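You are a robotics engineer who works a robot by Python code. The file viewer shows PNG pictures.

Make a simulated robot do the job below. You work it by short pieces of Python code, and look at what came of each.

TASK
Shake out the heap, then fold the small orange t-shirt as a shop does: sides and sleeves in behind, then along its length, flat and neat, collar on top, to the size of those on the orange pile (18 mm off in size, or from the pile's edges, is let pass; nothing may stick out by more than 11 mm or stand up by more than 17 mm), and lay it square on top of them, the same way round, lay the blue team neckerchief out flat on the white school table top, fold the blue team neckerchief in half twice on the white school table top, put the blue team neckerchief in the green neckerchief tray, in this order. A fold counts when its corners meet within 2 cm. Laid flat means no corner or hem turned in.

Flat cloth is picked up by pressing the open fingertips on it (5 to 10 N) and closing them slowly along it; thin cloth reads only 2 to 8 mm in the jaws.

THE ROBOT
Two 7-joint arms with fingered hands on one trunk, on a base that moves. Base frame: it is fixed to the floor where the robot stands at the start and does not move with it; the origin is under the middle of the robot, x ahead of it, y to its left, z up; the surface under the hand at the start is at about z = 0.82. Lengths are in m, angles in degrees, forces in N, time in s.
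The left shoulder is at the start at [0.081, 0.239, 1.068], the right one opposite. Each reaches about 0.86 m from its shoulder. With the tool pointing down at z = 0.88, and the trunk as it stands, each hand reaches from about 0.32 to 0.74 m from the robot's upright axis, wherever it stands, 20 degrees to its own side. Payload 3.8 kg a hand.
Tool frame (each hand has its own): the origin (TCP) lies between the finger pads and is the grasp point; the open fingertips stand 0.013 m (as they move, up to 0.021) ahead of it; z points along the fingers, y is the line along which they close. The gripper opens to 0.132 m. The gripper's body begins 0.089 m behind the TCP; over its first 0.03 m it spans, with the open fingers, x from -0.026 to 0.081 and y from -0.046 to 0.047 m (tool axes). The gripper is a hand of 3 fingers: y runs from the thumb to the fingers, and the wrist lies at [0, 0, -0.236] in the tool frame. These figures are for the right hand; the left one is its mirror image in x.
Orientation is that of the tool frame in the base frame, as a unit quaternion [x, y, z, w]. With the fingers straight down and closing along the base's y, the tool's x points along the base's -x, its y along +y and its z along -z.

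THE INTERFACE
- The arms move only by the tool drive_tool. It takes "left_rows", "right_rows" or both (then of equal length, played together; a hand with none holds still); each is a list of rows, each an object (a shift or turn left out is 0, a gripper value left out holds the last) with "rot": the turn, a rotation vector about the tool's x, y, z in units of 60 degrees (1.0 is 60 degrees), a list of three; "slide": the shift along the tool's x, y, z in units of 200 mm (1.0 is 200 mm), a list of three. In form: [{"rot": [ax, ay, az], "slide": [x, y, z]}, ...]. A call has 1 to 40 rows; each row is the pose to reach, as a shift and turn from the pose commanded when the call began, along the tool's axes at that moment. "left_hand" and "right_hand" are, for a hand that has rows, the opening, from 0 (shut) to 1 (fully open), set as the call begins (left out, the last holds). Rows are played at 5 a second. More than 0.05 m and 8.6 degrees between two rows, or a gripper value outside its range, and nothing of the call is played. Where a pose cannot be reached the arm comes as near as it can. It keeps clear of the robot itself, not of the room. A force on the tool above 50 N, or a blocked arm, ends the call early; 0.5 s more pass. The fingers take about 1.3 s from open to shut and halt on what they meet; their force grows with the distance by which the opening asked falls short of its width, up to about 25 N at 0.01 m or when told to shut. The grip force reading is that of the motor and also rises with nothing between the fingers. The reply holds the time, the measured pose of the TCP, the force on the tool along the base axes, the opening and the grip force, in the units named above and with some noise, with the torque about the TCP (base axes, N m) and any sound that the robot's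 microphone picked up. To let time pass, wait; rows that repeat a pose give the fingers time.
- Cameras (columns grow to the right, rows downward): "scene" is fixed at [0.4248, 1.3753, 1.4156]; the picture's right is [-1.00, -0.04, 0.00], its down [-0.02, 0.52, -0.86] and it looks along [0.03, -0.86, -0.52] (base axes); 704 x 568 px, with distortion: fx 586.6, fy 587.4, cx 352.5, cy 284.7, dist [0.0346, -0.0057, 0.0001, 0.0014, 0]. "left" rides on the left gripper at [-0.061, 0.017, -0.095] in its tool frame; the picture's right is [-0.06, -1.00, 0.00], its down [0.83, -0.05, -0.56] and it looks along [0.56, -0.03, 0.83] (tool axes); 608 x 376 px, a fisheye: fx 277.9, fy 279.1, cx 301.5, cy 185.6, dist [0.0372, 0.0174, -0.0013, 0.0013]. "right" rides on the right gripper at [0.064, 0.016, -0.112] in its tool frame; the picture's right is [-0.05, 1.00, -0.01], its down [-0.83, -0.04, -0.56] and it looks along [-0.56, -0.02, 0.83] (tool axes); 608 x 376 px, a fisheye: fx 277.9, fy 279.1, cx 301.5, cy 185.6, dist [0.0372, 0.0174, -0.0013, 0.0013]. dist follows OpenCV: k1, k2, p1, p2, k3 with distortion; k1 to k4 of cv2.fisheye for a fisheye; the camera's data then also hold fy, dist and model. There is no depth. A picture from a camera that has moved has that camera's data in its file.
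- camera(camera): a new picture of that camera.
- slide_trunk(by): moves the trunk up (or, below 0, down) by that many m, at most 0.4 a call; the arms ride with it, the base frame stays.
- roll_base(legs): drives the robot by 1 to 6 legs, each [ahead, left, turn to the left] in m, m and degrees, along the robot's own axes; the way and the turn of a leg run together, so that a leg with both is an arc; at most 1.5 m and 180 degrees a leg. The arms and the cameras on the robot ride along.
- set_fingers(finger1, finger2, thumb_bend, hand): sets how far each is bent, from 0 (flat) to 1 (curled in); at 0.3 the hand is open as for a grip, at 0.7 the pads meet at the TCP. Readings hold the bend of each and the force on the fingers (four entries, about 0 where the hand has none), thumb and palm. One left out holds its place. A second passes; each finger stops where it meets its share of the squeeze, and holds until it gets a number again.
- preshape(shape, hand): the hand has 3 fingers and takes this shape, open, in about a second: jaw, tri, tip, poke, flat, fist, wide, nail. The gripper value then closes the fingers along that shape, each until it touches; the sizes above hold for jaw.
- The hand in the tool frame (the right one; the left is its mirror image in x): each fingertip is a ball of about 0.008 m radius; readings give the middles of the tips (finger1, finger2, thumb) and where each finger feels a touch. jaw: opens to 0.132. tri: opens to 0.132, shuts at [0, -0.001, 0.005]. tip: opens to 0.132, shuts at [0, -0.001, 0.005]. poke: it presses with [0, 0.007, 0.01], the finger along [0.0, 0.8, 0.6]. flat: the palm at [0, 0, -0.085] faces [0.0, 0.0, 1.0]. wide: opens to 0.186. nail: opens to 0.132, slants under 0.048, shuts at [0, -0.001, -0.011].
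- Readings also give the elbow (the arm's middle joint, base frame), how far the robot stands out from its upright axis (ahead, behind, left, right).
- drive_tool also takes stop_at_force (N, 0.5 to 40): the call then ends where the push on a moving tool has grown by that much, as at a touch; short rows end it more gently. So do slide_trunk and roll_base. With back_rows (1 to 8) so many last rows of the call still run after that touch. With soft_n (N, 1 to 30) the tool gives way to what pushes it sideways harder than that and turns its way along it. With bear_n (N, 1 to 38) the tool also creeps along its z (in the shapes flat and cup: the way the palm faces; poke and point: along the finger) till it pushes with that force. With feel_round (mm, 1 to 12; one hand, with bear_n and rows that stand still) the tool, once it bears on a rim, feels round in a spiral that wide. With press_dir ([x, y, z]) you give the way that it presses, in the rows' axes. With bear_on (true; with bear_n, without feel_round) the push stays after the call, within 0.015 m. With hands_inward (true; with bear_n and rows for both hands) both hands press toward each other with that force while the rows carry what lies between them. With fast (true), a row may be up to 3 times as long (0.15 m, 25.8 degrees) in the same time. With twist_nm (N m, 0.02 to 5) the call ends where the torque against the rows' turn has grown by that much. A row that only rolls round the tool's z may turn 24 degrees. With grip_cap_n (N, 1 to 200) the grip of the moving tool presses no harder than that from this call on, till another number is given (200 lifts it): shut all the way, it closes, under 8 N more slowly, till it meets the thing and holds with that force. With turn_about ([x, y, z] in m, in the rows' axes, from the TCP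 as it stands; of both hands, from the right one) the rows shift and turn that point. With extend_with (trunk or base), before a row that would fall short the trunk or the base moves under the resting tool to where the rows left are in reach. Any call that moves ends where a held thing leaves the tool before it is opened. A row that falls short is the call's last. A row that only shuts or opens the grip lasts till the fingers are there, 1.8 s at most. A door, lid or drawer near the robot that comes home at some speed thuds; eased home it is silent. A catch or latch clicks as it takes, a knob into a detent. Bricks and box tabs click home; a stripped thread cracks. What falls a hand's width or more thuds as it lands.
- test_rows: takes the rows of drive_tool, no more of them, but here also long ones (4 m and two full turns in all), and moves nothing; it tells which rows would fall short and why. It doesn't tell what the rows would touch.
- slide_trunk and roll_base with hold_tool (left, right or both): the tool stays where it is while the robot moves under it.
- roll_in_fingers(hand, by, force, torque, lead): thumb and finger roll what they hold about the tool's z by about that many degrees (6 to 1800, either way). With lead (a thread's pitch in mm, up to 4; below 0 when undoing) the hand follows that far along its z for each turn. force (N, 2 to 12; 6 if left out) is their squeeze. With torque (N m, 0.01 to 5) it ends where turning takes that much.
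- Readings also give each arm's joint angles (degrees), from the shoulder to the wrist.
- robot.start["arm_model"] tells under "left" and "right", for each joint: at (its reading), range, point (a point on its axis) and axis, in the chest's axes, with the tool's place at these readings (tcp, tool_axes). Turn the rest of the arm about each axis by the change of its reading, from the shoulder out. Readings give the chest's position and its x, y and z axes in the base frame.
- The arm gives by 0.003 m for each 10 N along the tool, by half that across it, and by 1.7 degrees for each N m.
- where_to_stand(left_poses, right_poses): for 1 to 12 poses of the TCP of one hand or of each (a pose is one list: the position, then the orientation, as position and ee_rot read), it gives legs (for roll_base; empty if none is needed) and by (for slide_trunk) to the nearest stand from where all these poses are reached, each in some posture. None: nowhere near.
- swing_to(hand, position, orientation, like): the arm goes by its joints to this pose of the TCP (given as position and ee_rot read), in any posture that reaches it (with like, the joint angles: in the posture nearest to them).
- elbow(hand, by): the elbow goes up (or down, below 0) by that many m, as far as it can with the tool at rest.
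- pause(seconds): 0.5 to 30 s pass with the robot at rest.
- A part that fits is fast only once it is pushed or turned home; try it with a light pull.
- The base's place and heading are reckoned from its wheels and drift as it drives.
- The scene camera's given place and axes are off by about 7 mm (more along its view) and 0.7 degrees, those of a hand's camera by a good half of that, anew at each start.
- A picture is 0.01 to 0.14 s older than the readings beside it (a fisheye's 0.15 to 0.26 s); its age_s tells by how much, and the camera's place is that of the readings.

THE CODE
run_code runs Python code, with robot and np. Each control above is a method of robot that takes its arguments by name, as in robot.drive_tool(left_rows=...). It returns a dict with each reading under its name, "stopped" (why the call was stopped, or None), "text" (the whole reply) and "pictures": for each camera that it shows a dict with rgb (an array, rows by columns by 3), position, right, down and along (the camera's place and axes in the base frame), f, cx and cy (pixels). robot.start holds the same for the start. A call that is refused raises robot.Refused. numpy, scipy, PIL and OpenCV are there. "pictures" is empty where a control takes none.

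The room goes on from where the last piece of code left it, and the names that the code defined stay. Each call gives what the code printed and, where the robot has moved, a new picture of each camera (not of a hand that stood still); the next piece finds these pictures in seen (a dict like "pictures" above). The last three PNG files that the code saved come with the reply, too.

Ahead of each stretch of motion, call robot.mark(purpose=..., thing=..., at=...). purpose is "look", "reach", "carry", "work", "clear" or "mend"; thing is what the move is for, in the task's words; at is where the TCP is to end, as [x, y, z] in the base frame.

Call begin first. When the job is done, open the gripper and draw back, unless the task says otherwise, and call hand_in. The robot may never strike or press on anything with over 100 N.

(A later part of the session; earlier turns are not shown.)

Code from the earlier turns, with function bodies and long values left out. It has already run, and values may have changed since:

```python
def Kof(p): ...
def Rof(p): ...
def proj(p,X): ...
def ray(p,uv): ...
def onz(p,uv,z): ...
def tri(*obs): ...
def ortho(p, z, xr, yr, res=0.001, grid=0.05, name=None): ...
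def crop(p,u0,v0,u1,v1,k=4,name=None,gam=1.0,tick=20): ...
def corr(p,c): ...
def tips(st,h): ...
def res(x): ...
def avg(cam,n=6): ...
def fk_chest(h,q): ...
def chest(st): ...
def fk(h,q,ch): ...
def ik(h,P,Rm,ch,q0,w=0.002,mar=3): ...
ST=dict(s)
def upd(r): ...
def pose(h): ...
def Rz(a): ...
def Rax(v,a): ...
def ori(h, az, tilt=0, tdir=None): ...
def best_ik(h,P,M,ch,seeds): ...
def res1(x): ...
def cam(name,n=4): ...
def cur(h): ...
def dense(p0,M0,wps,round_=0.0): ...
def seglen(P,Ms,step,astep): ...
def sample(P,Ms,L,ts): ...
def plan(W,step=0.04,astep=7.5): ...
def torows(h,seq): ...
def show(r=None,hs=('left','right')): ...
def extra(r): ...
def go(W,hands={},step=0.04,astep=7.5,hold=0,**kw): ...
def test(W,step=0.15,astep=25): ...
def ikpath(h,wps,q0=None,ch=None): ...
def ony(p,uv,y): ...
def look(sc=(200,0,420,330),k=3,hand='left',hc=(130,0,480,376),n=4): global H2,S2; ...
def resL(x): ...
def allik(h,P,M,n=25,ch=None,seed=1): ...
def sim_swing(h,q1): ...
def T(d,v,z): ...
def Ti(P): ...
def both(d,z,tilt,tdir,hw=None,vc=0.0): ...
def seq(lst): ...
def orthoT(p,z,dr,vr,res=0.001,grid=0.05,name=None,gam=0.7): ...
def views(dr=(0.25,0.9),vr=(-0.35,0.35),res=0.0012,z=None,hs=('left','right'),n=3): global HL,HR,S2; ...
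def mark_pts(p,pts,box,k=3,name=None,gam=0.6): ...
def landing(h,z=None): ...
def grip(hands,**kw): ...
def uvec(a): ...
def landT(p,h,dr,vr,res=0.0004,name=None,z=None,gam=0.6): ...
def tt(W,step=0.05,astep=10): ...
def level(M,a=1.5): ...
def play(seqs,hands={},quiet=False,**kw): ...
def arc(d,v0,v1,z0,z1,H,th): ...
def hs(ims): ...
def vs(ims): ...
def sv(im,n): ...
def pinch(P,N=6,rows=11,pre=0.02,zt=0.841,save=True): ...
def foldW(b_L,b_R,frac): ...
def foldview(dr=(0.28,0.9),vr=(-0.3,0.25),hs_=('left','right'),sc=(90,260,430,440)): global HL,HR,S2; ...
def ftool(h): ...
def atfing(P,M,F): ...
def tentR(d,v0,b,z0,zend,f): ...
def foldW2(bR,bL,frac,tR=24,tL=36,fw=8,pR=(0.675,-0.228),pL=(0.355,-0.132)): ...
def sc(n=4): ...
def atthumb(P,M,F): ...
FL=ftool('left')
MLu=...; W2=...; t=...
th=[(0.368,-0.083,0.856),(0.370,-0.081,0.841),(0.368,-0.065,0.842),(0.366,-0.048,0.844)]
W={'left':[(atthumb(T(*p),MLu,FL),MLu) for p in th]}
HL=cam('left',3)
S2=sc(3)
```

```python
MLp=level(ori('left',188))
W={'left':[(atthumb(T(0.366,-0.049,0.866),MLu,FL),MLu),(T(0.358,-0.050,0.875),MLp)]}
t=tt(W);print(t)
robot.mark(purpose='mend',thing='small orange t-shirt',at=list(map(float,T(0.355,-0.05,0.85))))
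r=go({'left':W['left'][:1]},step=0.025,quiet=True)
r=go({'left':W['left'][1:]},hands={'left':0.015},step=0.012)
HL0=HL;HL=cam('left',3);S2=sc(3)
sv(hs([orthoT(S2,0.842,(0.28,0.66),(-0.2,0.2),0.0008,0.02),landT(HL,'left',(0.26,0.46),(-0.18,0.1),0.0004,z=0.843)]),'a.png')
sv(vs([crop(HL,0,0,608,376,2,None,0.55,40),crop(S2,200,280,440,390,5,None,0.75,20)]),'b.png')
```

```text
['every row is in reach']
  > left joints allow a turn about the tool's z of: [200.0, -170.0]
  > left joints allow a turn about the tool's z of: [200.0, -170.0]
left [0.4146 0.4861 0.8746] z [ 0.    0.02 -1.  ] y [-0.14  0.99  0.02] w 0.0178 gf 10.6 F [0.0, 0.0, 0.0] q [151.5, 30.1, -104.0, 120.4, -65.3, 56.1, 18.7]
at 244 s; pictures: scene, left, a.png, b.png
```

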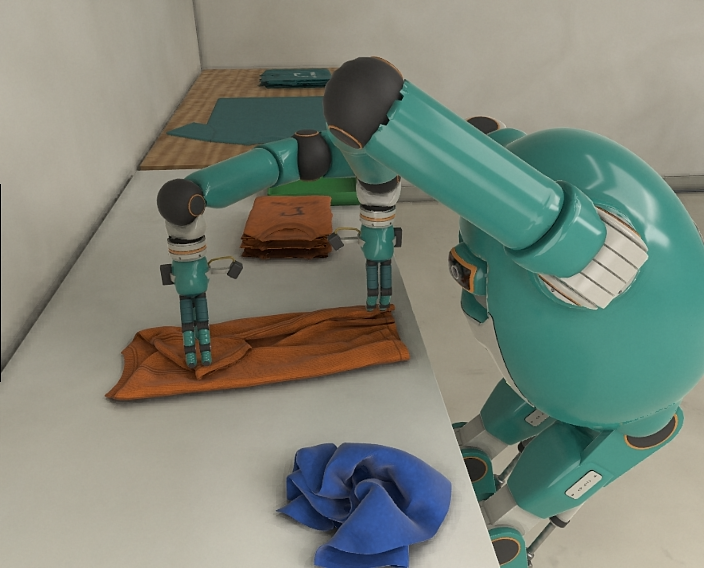

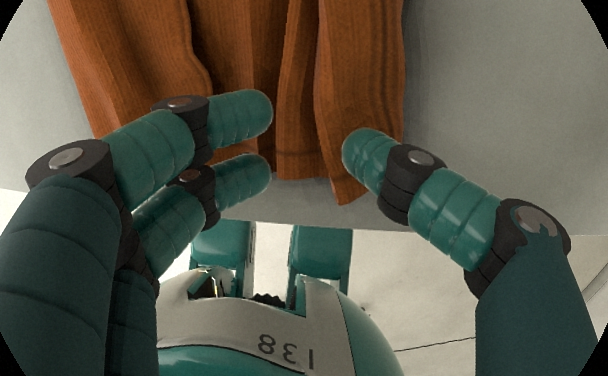

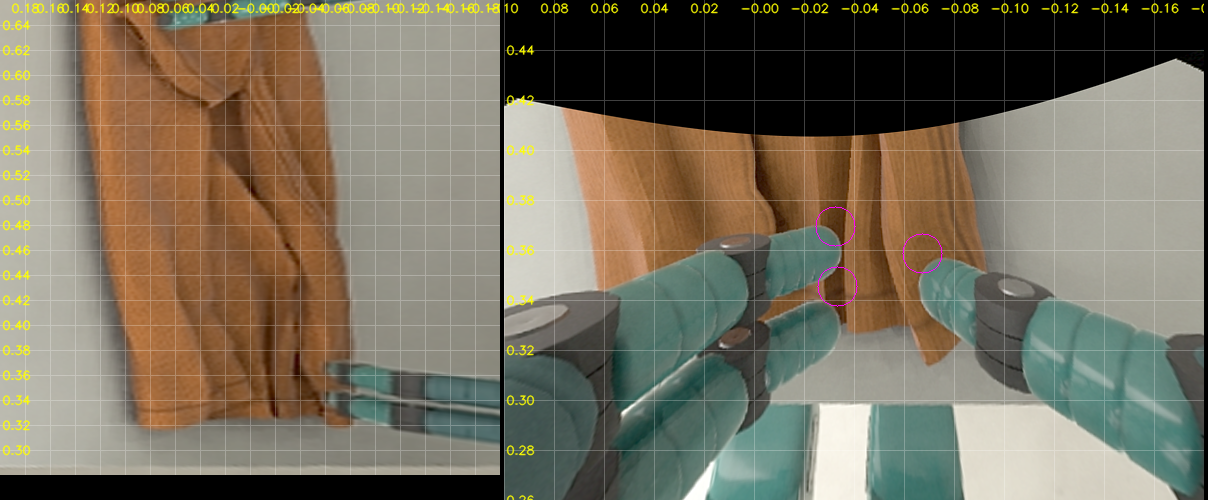

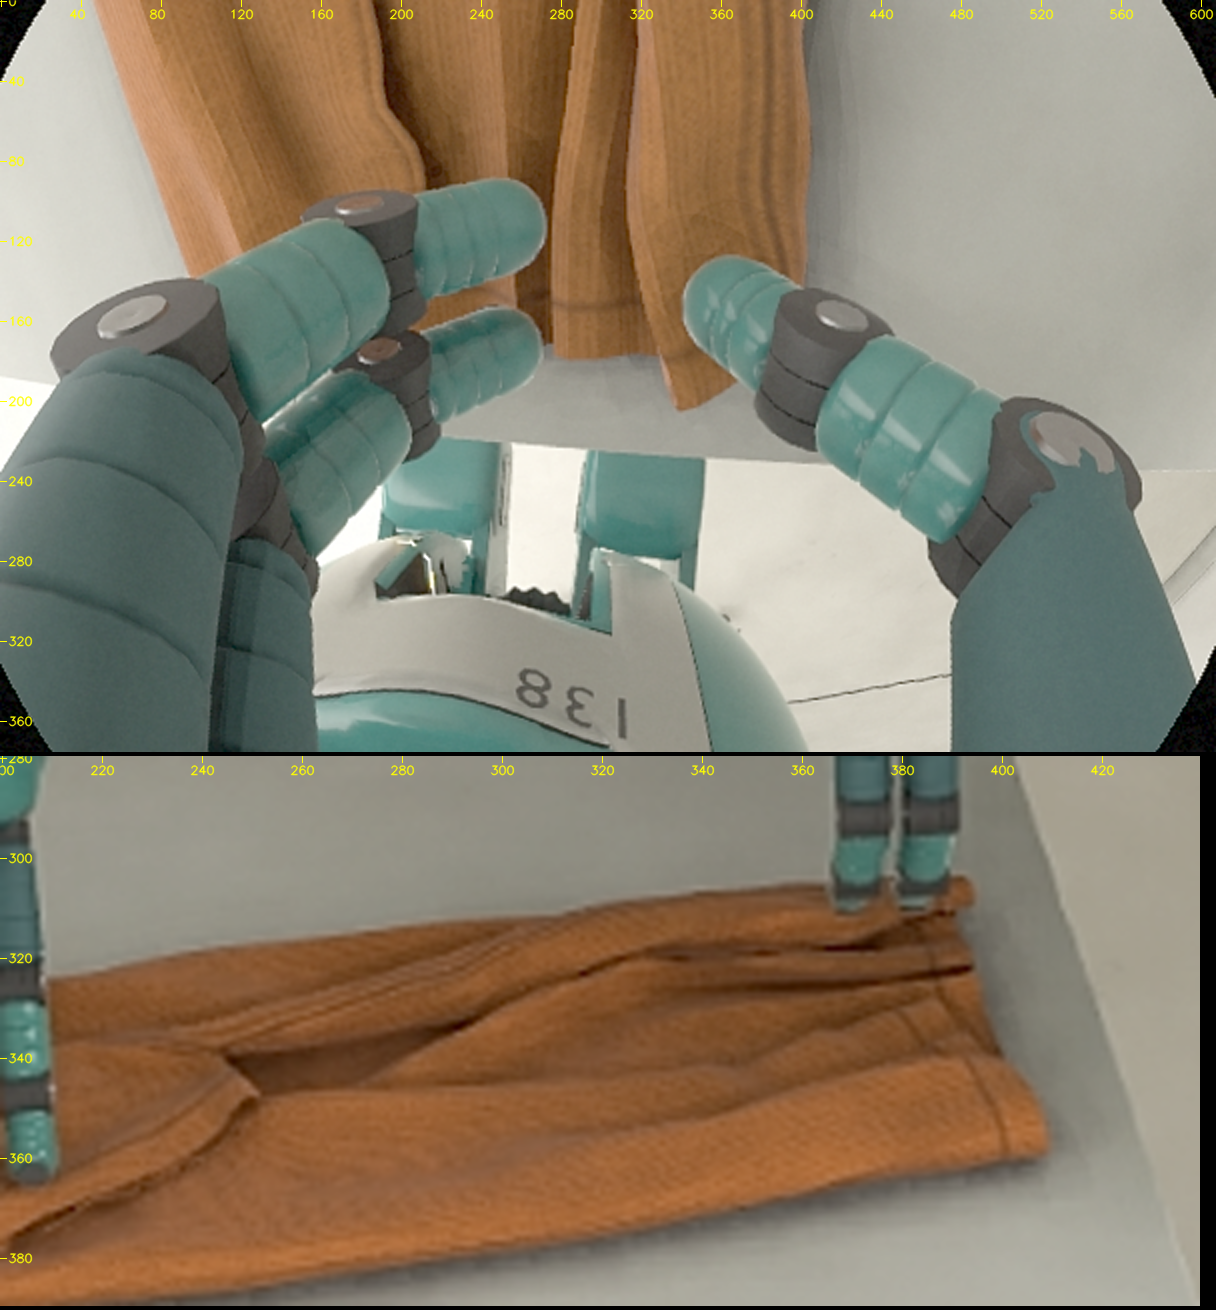

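```python
MLq=ori('left',188,8,98)
W={'left':[(T(0.362,-0.076,0.868),MLq),(T(0.362,-0.076,0.8455),MLq)]}
t=tt(W);print(t)
r=go(W,hands={'left':0.019},step=0.012)
print([Ti(t) for t in tips(ST,'left')])
a=crop(cam('left',2),180,0,460,260,2,None,0.55)
r=grip({'left':0},grip_cap_n=7)
print([Ti(t) for t in tips(ST,'left')])
b=crop(cam('left',2),180,0,460,260,2,None,0.55);S2=sc(3)
sv(vs([hs([a,b]),crop(S2,200,280,440,390,5,None,0.75,20)]),'b.png')
```

```text
['every row is in reach']
  > left joints allow a turn about the tool's z of: [190.0, -170.0]
left [0.4216 0.4609 0.8457] z [-0.02  0.14 -0.99] y [-0.14  0.98  0.14] w 0.0197 gf 0.1 F [-0.1, 0.0, 0.2] q [148.9, 19.6, -104.6, 109.6, -62.8, 61.6, 16.4]
[array([ 0.3739, -0.0571,  0.8434]), array([ 0.3491, -0.0586,  0.8434]), array([ 0.3622, -0.094 ,  0.8394])]
  > left joints allow a turn about the tool's z of: [190.0, -170.0]
left [0.4216 0.4609 0.8458] z [-0.02  0.14 -0.99] y [-0.14  0.98  0.14] w 0.0055 gf 0.0 F [0.2, -0.1, 0.0] q [148.9, 19.6, -104.6, 109.6, -62.8, 61.5, 16.4]
[array([ 0.3735, -0.0651,  0.8417]), array([ 0.3507, -0.0637,  0.8426]), array([ 0.3629, -0.0875,  0.8407])]
at 246 s; pictures: scene, left, b.png
```

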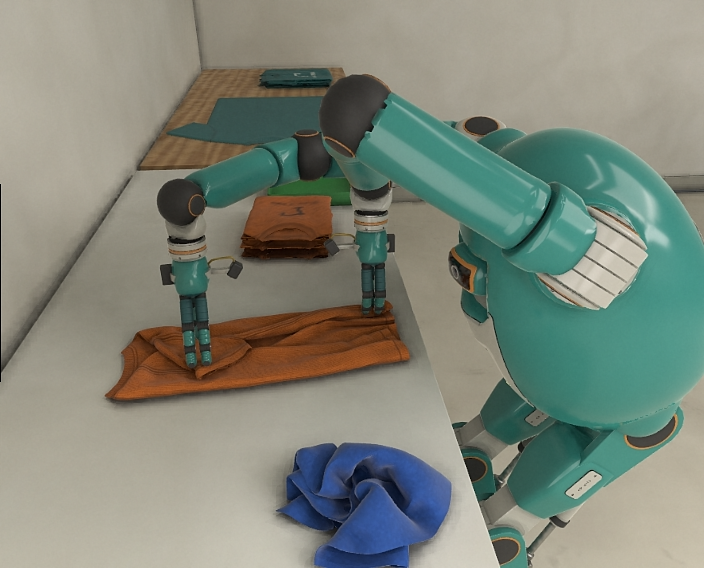

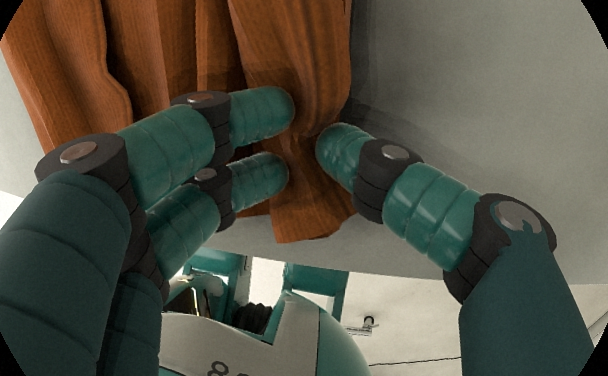

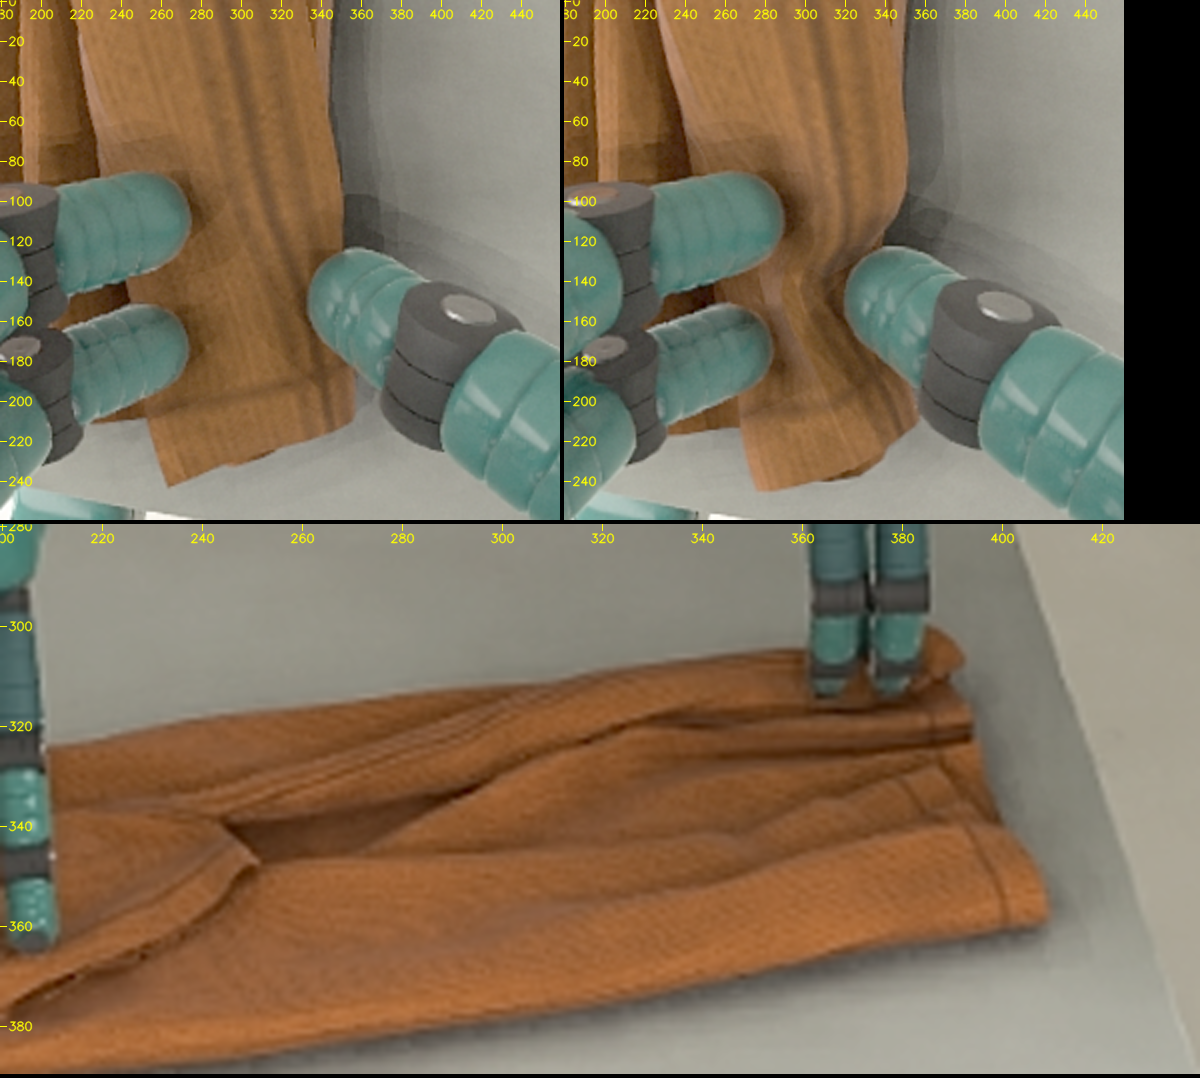

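```python
r=grip({'left':0},grip_cap_n=20)
a=crop(cam('left',2),180,0,460,260,2,None,0.55)
robot.mark(purpose='mend',thing='small orange t-shirt',at=list(map(float,T(0.358,-0.085,0.878))))
r=go({'left':[(T(0.358,-0.085,0.878),MLq)]},step=0.012)
b=crop(cam('left',2),180,0,460,260,2,None,0.55);S2=sc(3)
sv(vs([hs([a,b]),crop(S2,200,260,440,390,5,None,0.75,20)]),'b.png')
```

```text
> left joints allow a turn about the tool's z of: [190.0, -170.0]
left [0.4217 0.4609 0.8461] z [-0.02  0.14 -0.99] y [-0.14  0.98  0.14] w 0.0 gf 20.4 F [0.3, -0.1, 1.1] q [148.9, 19.6, -104.6, 109.6, -62.7, 61.6, 16.4]
  > left joints allow a turn about the tool's z of: [200.0, -170.0]
left [0.4179 0.4516 0.877 ] z [-0.02  0.14 -0.99] y [-0.14  0.98  0.14] w 0.0 gf 19.6 F [0.9, 0.4, -0.1] q [152.3, 20.3, -102.3, 108.3, -58.1, 64.0, 14.4]
at 248 s; pictures: scene, left, b.png
```

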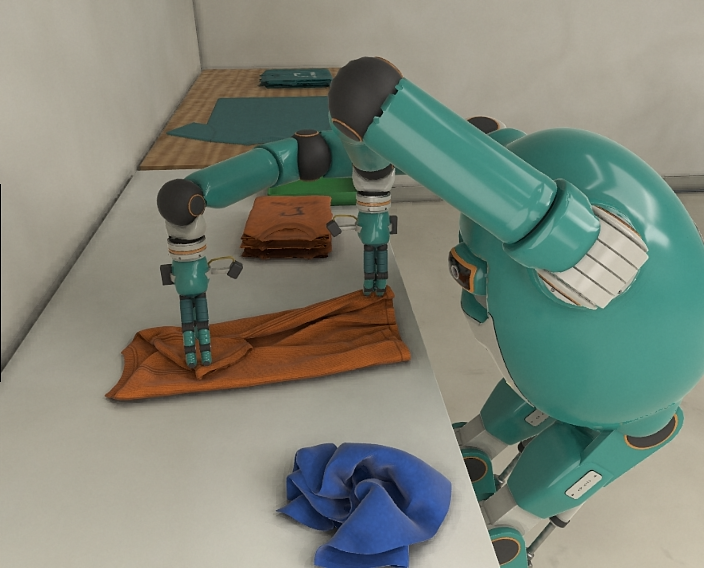

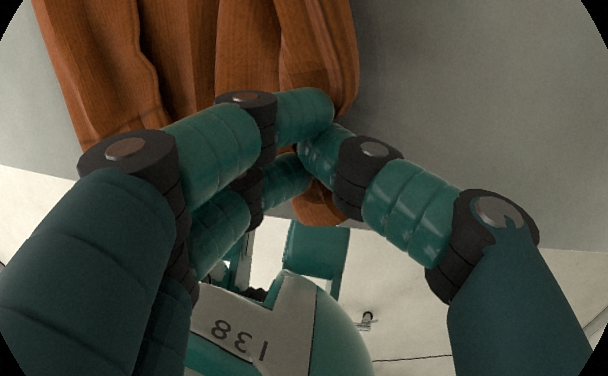

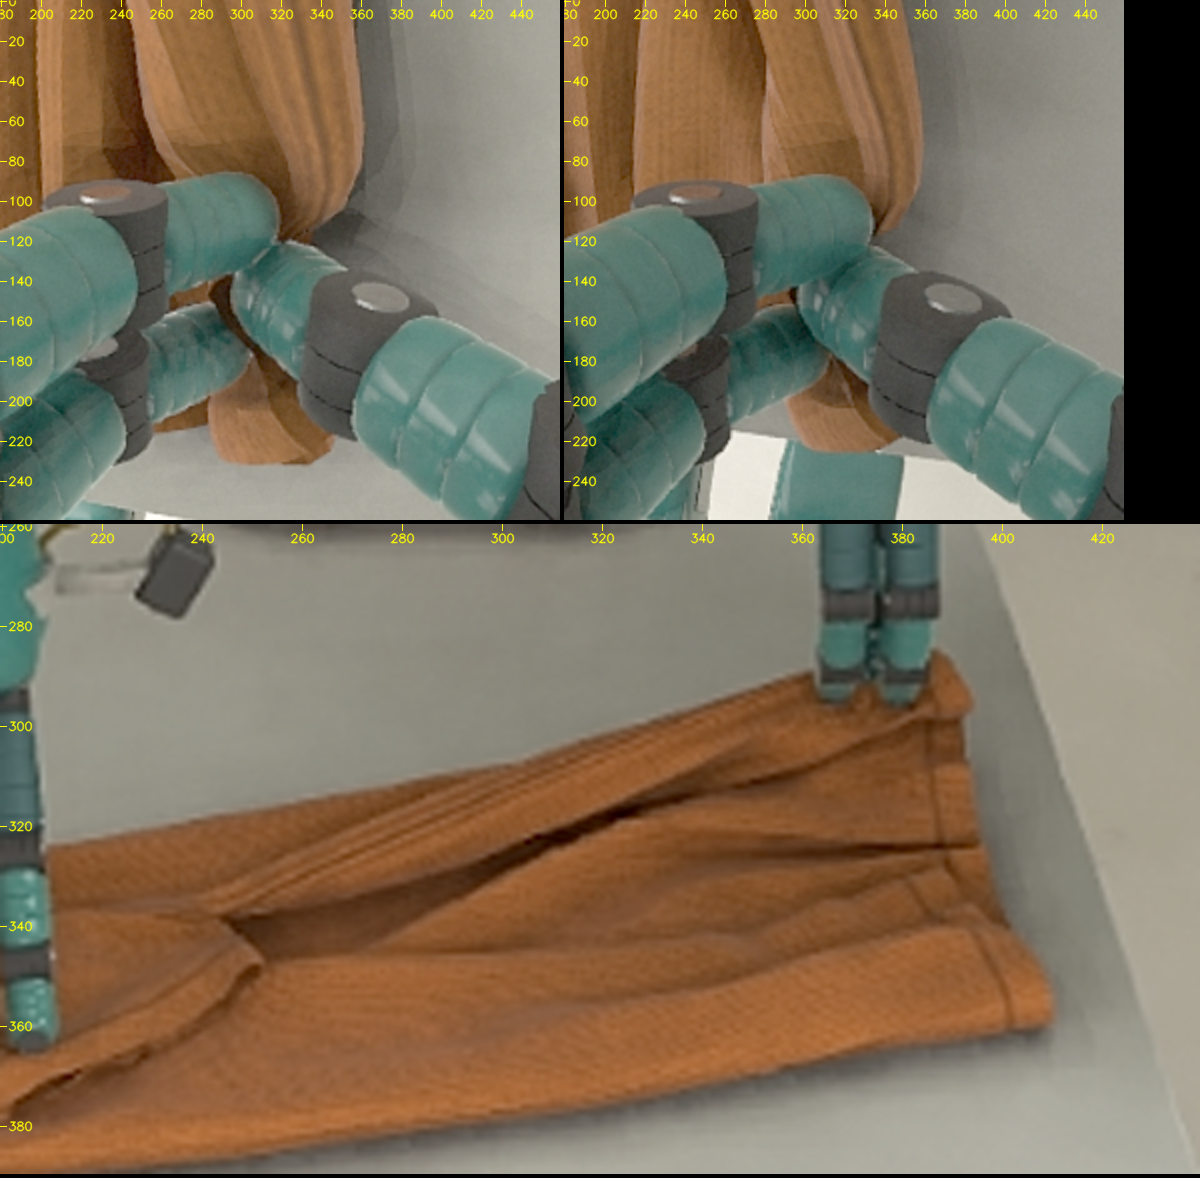

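```python
W={'left':[(T(0.366,-0.120,0.897),MLq)]}
t=tt(W);print(t)
robot.mark(purpose='mend',thing='small orange t-shirt',at=list(map(float,W['left'][-1][0])))
if 'every' in t[0]: r=go(W,step=0.012)
HL=cam('left',2);HR=cam('right',2);S2=sc(3)
sv(vs([hs([crop(HL,0,0,608,376,1,None,0.55,40),crop(HR,0,0,608,376,1,None,0.55,40)]),crop(S2,90,260,440,410,4,None,0.75,20)]),'b.png')
```

```text
['every row is in reach']
  > left joints allow a turn about the tool's z of: [190.0, -170.0]
left [0.4312 0.4174 0.8976] z [-0.01  0.14 -0.99] y [-0.14  0.98  0.14] w 0.0 gf 19.9 F [0.5, 0.7, -0.5] q [152.8, 16.5, -99.5, 99.4, -55.4, 69.0, 11.4]
at 250 s; pictures: scene, left, b.png
```

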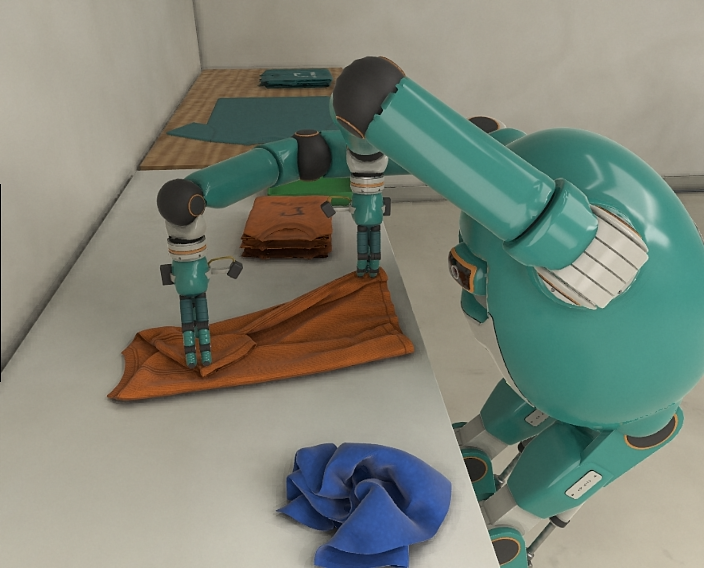

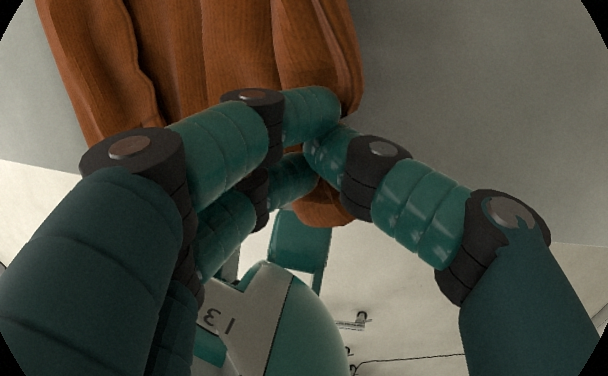

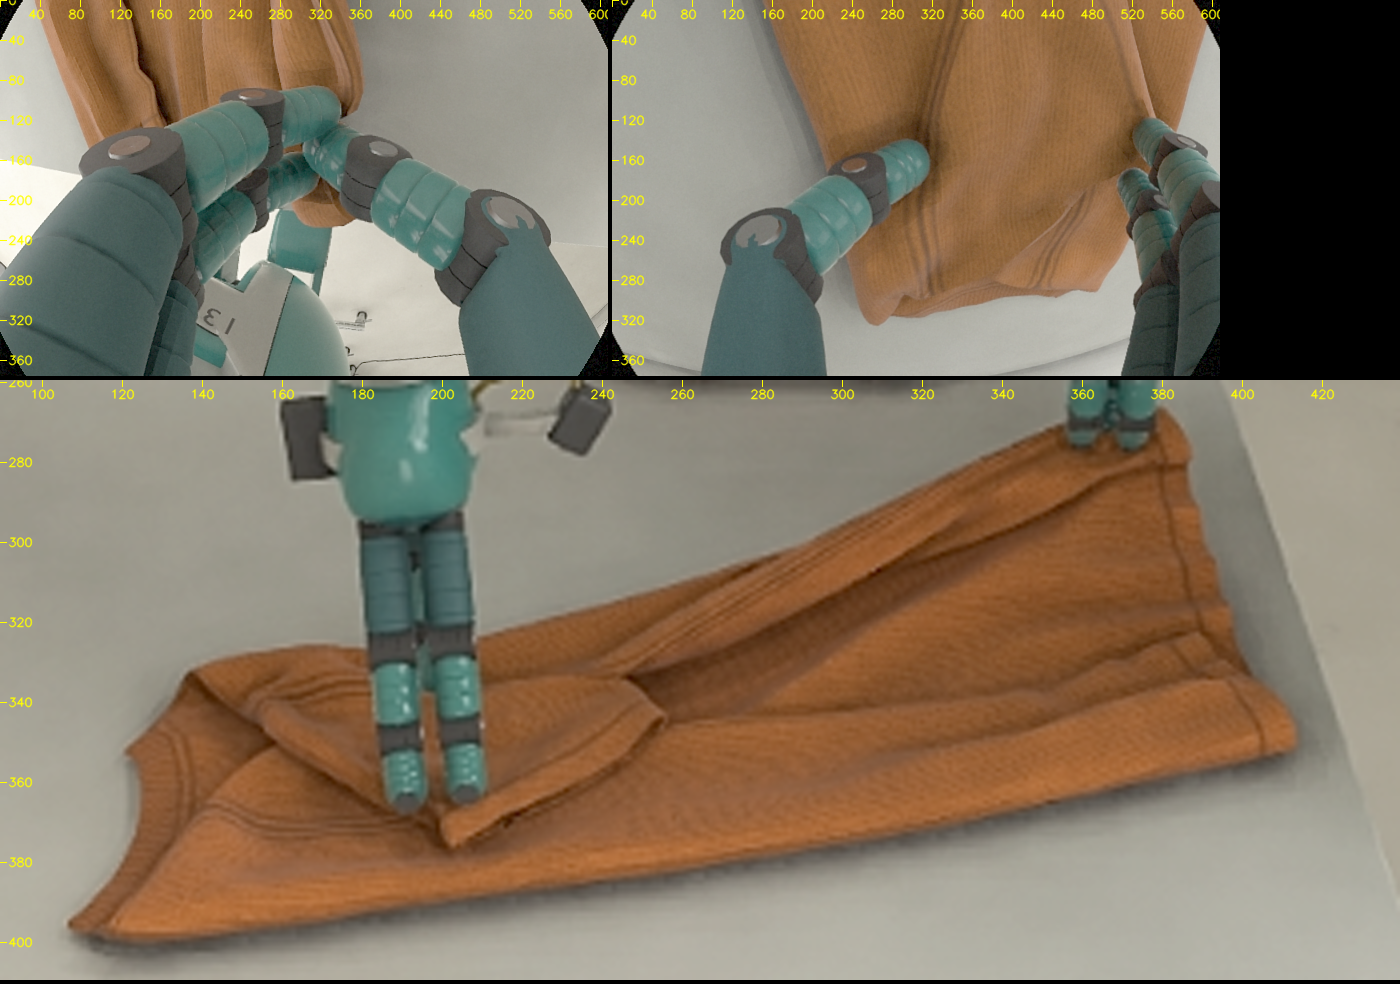

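```python
orthoT(S2,0.827,(0.28,0.86),(-0.2,0.2),0.0007,0.02,name='a.png')
for tl in (50,45,40,35):
    W={'left':[(T(0.360,-0.108,0.888),ori('left',190,0.2*tl,-80)),(T(0.356,-0.080,0.876),ori('left',190,0.6*tl,-80)),(T(0.354,-0.055,0.862),ori('left',190,tl,-80))]}
    print(tl,tt(W))
```

```text
50 ['every row is in reach']
45 ['every row is in reach']
40 ['every row is in reach']
35 ['every row is in reach']
at 250 s; pictures: scene, a.png
```

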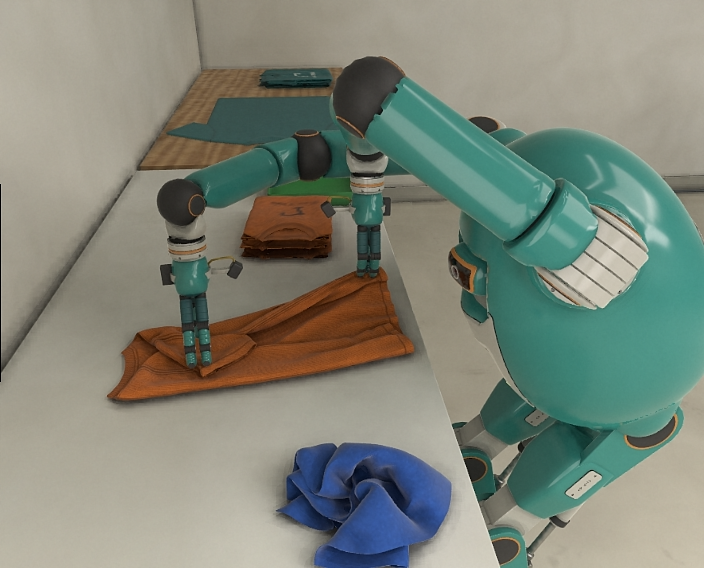

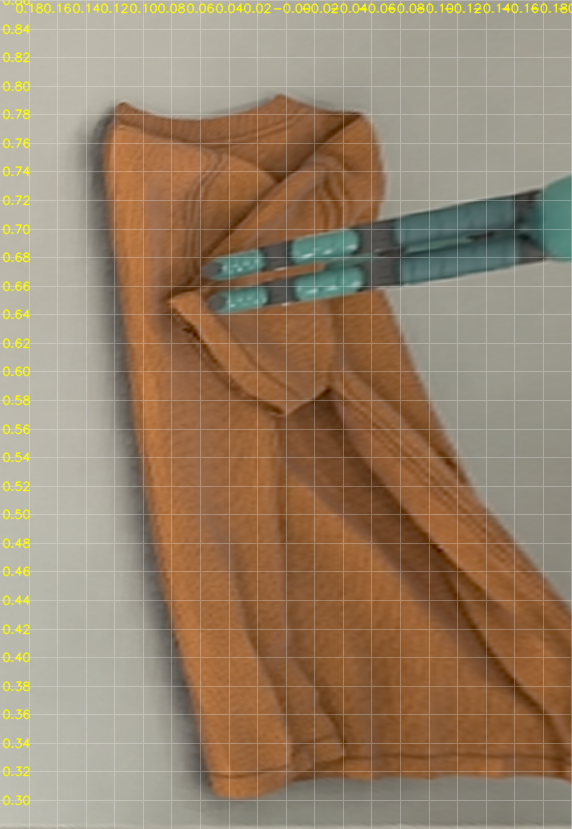

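```python
tl=50
W={'left':[(T(0.361,-0.112,0.889),ori('left',190,0.15*tl,-80)),(T(0.356,-0.088,0.880),ori('left',190,0.6*tl,-80)),(T(0.353,-0.062,0.869),ori('left',190,tl,-80))]}
t=tt(W);print(t)
robot.mark(purpose='work',thing='small orange t-shirt',at=list(map(float,W['left'][-1][0])))
if 'every' in t[0]: r=go(W,step=0.012,astep=6)
HL=cam('left',2);S2=sc(3)
orthoT(S2,0.829,(0.28,0.86),(-0.2,0.2),0.0007,0.02,name='a.png')
sv(vs([hs([crop(HL,0,0,608,376,2,None,0.55,40)]),crop(S2,90,260,440,410,4,None,0.75,20)]),'b.png')
```

```text
['every row is in reach']
  > left joints allow a turn about the tool's z of: [180.0, -180.0]
  > the left forearm leant on something, up to 70 N
  > hardest press of base, trunk or arm so far: 45 N
  > stops so far: 1
  > stopped in row 10 (left hand): the arm was blocked (forearm on something outside); the commanded pose is now the measured one
STOPPED: stopped in row 10 (left hand): the arm was blocked (forearm on something outside); the commanded pose is now the measured one
left [0.413  0.4648 0.8775] z [ 0.13 -0.7  -0.7 ] y [-0.08  0.69 -0.72] w 0.0 gf 20.1 F [0.3, -0.1, -0.2] q [71.9, 39.2, -45.2, 143.8, -118.9, 76.6, 13.7]
at 254 s; hardest press of base, trunk or arm so far: 45 N; pictures: scene, left, a.png, b.png
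```

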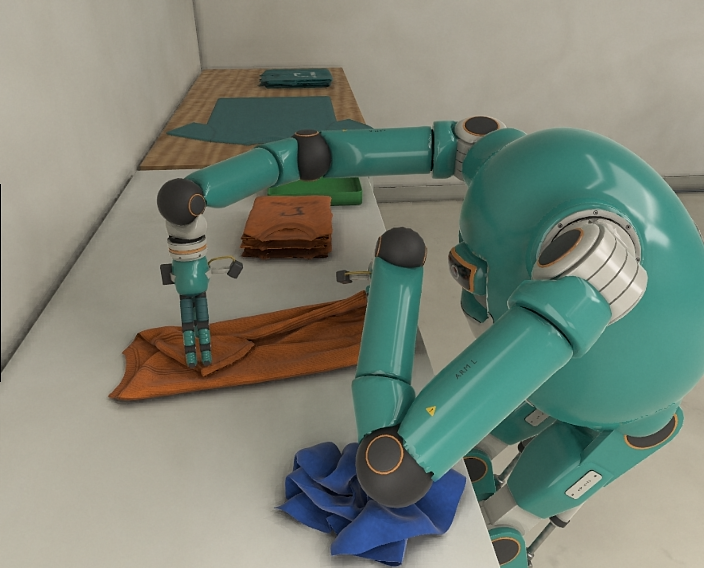

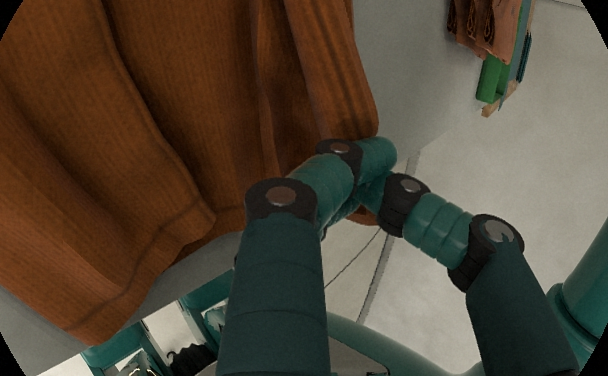

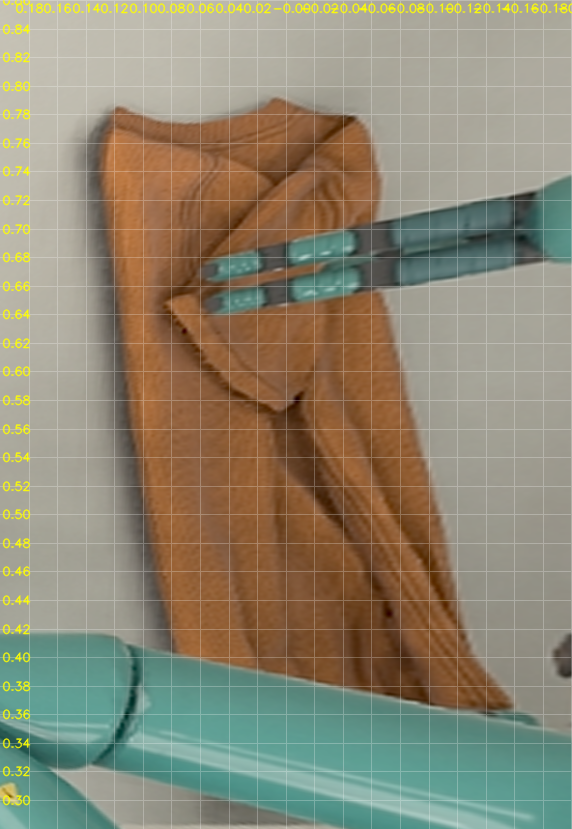

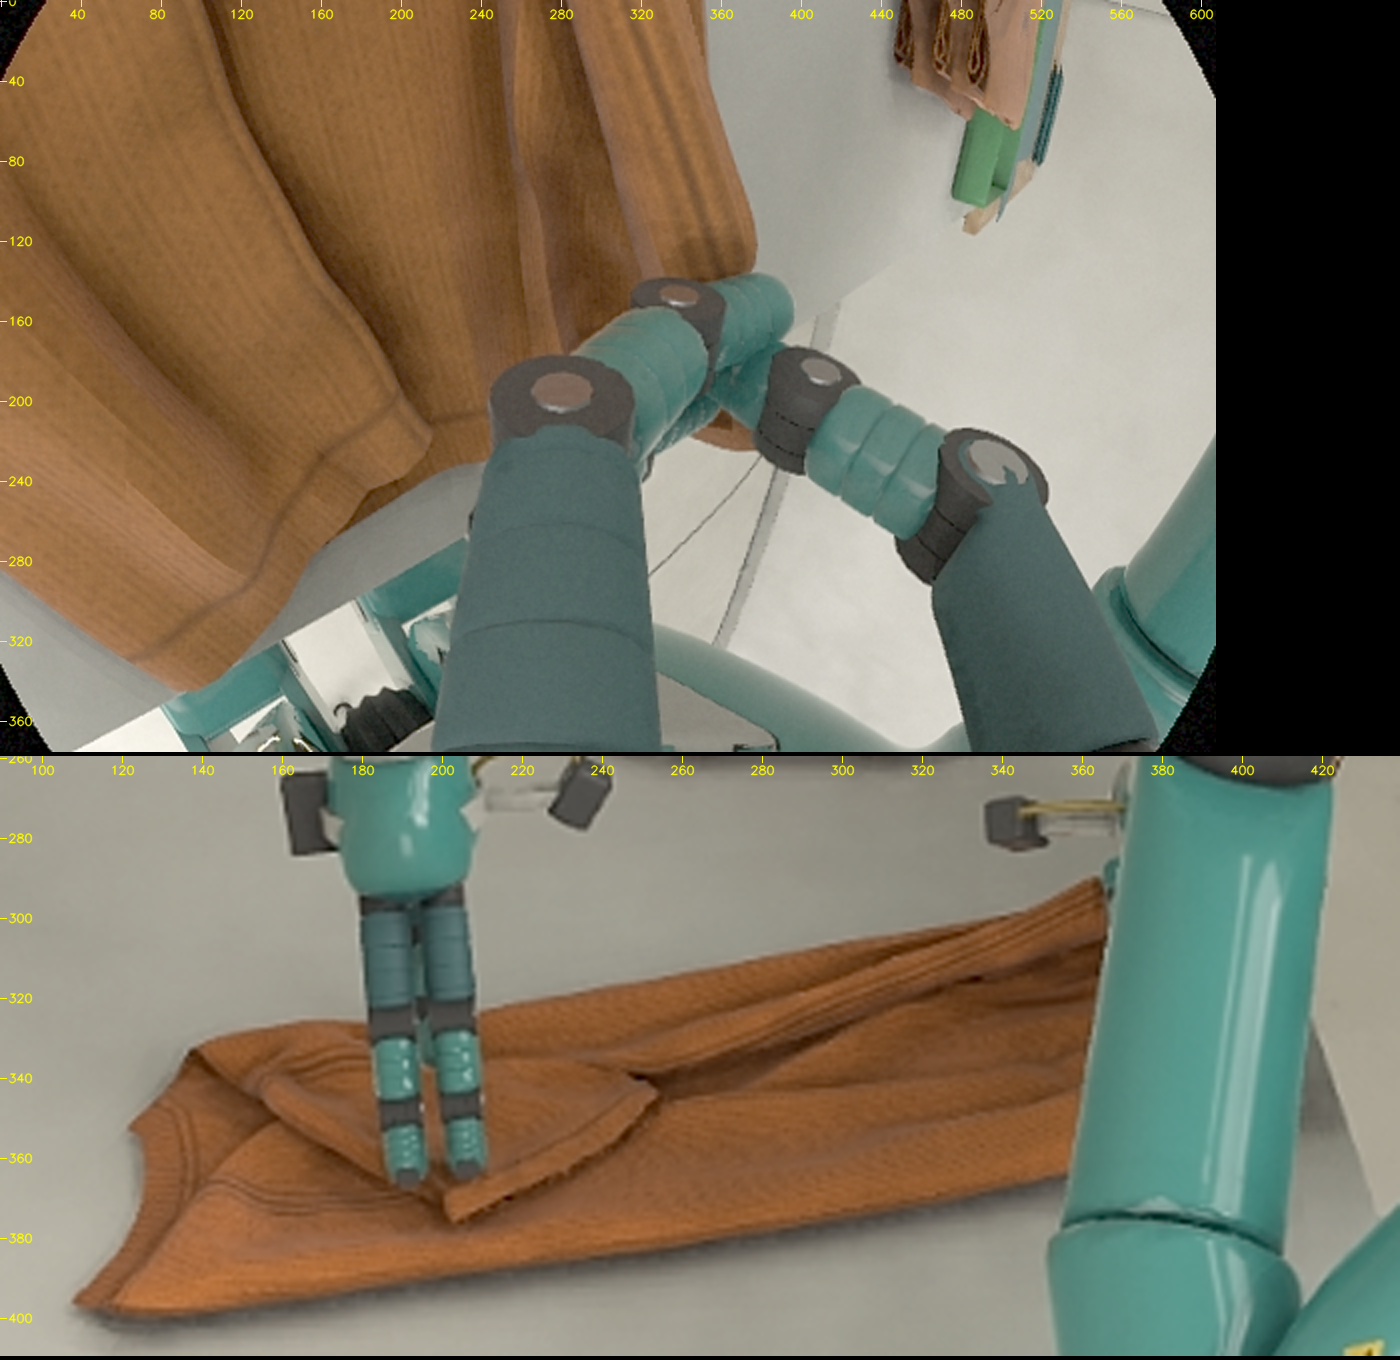

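```python
print(Ti(ST['left_elbow']))
robot.mark(purpose='mend',thing='left elbow off the table',at=list(map(float,pose('left')[0])))
r=upd(robot.elbow(hand='left',by=0.2));print(r['text'][:1500])
print(Ti(ST['left_elbow']),ST['left_joint angles'])
```

```text
[0.3854 0.3566 0.899 ]
t: 254.7
left_position: [0.4132, 0.4648, 0.8773]
left_ee_rot: [-0.062, 0.919, -0.386, 0.045]
left_ft_force: [0.2, 0.1, -0.7]
left_moment: [-0.07, -0.01, 0.01]
left_gripper_width: 0.0
left_finger_force: 19.8
left_shape: jaw
left_bend: [0.75, 0.71, 0.7]
left_finger forces: [0.1, 0.0, 0.1, 0.0, 0.0, 0.0]
left_fingertips: [[-0.0118, -0.004, 0.0026], [0.0119, 0.0046, 0.0062], [0.0005, -0.0013, 0.0029]]
left_joint angles: [73.4, 40.5, -46.7, 143.8, -118.8, 74.8, 14.9]
left_elbow: [0.3959, 0.8982, 0.907]
left hand out of reach, approached as far as the arm can: row 1
right_position: [0.7144, 0.5659, 0.8463]
right_ee_rot: [-0.13, 0.99, 0.053, -0.004]
right_ft_force: [-0.8, 0.3, 2.4]
right_moment: [-0.08, 0.0, -0.01]
right_gripper_width: 0.084
right_finger_force: 0.1
right_shape: fingers
right_bend: [0.21, 0.2, 0.68]
right_finger forces: [0.0, 0.1, 0.0, 0.1, 0.0, 0.1]
right_fingertips: [[0.012, 0.0835, -0.0004], [-0.0113, 0.0841, 0.0001], [0.0005, -0.0144, 0.0053]]
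right_joint angles: [112.0, 32.8, -71.8, 62.4, 92.1, -86.6, -44.2]
right_elbow: [0.5479, 0.2961, 1.076]
trunk travel left (down, up): [-0.376, 0.105]
robot x, y, heading: [0.1112, 0.4957, 7.2]
stands out: [0.66, 0.28, 0.44, 0.32]
chest position: [0.15, 0.5024, 1.0752]
chest axes: [[0.8869, 0.1103, -0.4486], [-0.1234, 0.9924, 0.0], [0.4452, 0.0554, 0.8937]]
hardest press of base, trunk or arm so far: 45 N
stops so far: 1
[0.39   0.3612 0.907 ] [73.4, 40.5, -46.7, 143.8, -118.8, 74.8, 14.9]
at 255 s; hardest press of base, trunk or arm so far: 45 N; pictures: scene
```

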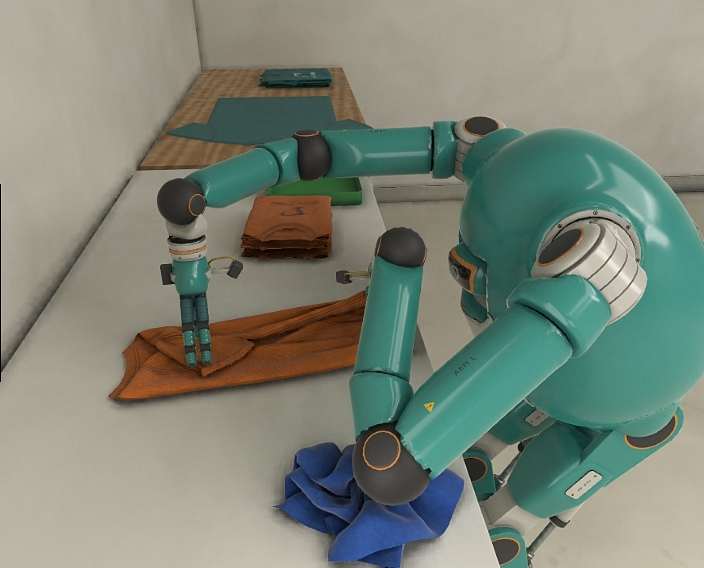

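```python
r=upd(robot.slide_trunk(by=0.10,hold_tool='both'));print(r['stopped'],Ti(ST['left_elbow']),ST['left_joint angles'],Ti(pose('left')[0]),Ti(pose('right')[0]),ST['right_ft_force'])
r=upd(robot.elbow(hand='left',by=0.2));print(r['stopped'],Ti(ST['left_elbow']),ST['left_joint angles'],Ti(pose('left')[0]),ST['chest position'],ST['chest axes'])
HL=cam('left',2);S2=sc(3)
sv(vs([hs([crop(HL,0,0,608,376,2,None,0.55,40)]),crop(S2,90,260,440,410,4,None,0.75,20)]),'b.png')
```

```text
None [0.3131 0.3906 0.9888] [53.4, 40.9, -59.8, 130.0, -124.1, 57.2, 0.0] [ 0.3534 -0.0713  0.8764] [ 0.6651 -0.0077  0.8452] [0.7, 0.4, 4.6]
None [0.3985 0.3547 1.1859] [96.4, 46.5, -105.1, 130.4, -148.2, 24.8, 48.2] [ 0.3541 -0.0714  0.8781] [0.1068, 0.4974, 1.1695] [[0.9721, 0.1209, -0.2011], [-0.1234, 0.9924, -0.0001], [0.1996, 0.0249, 0.9796]]
at 259 s; hardest press of base, trunk or arm so far: 45 N; pictures: scene, b.png
```

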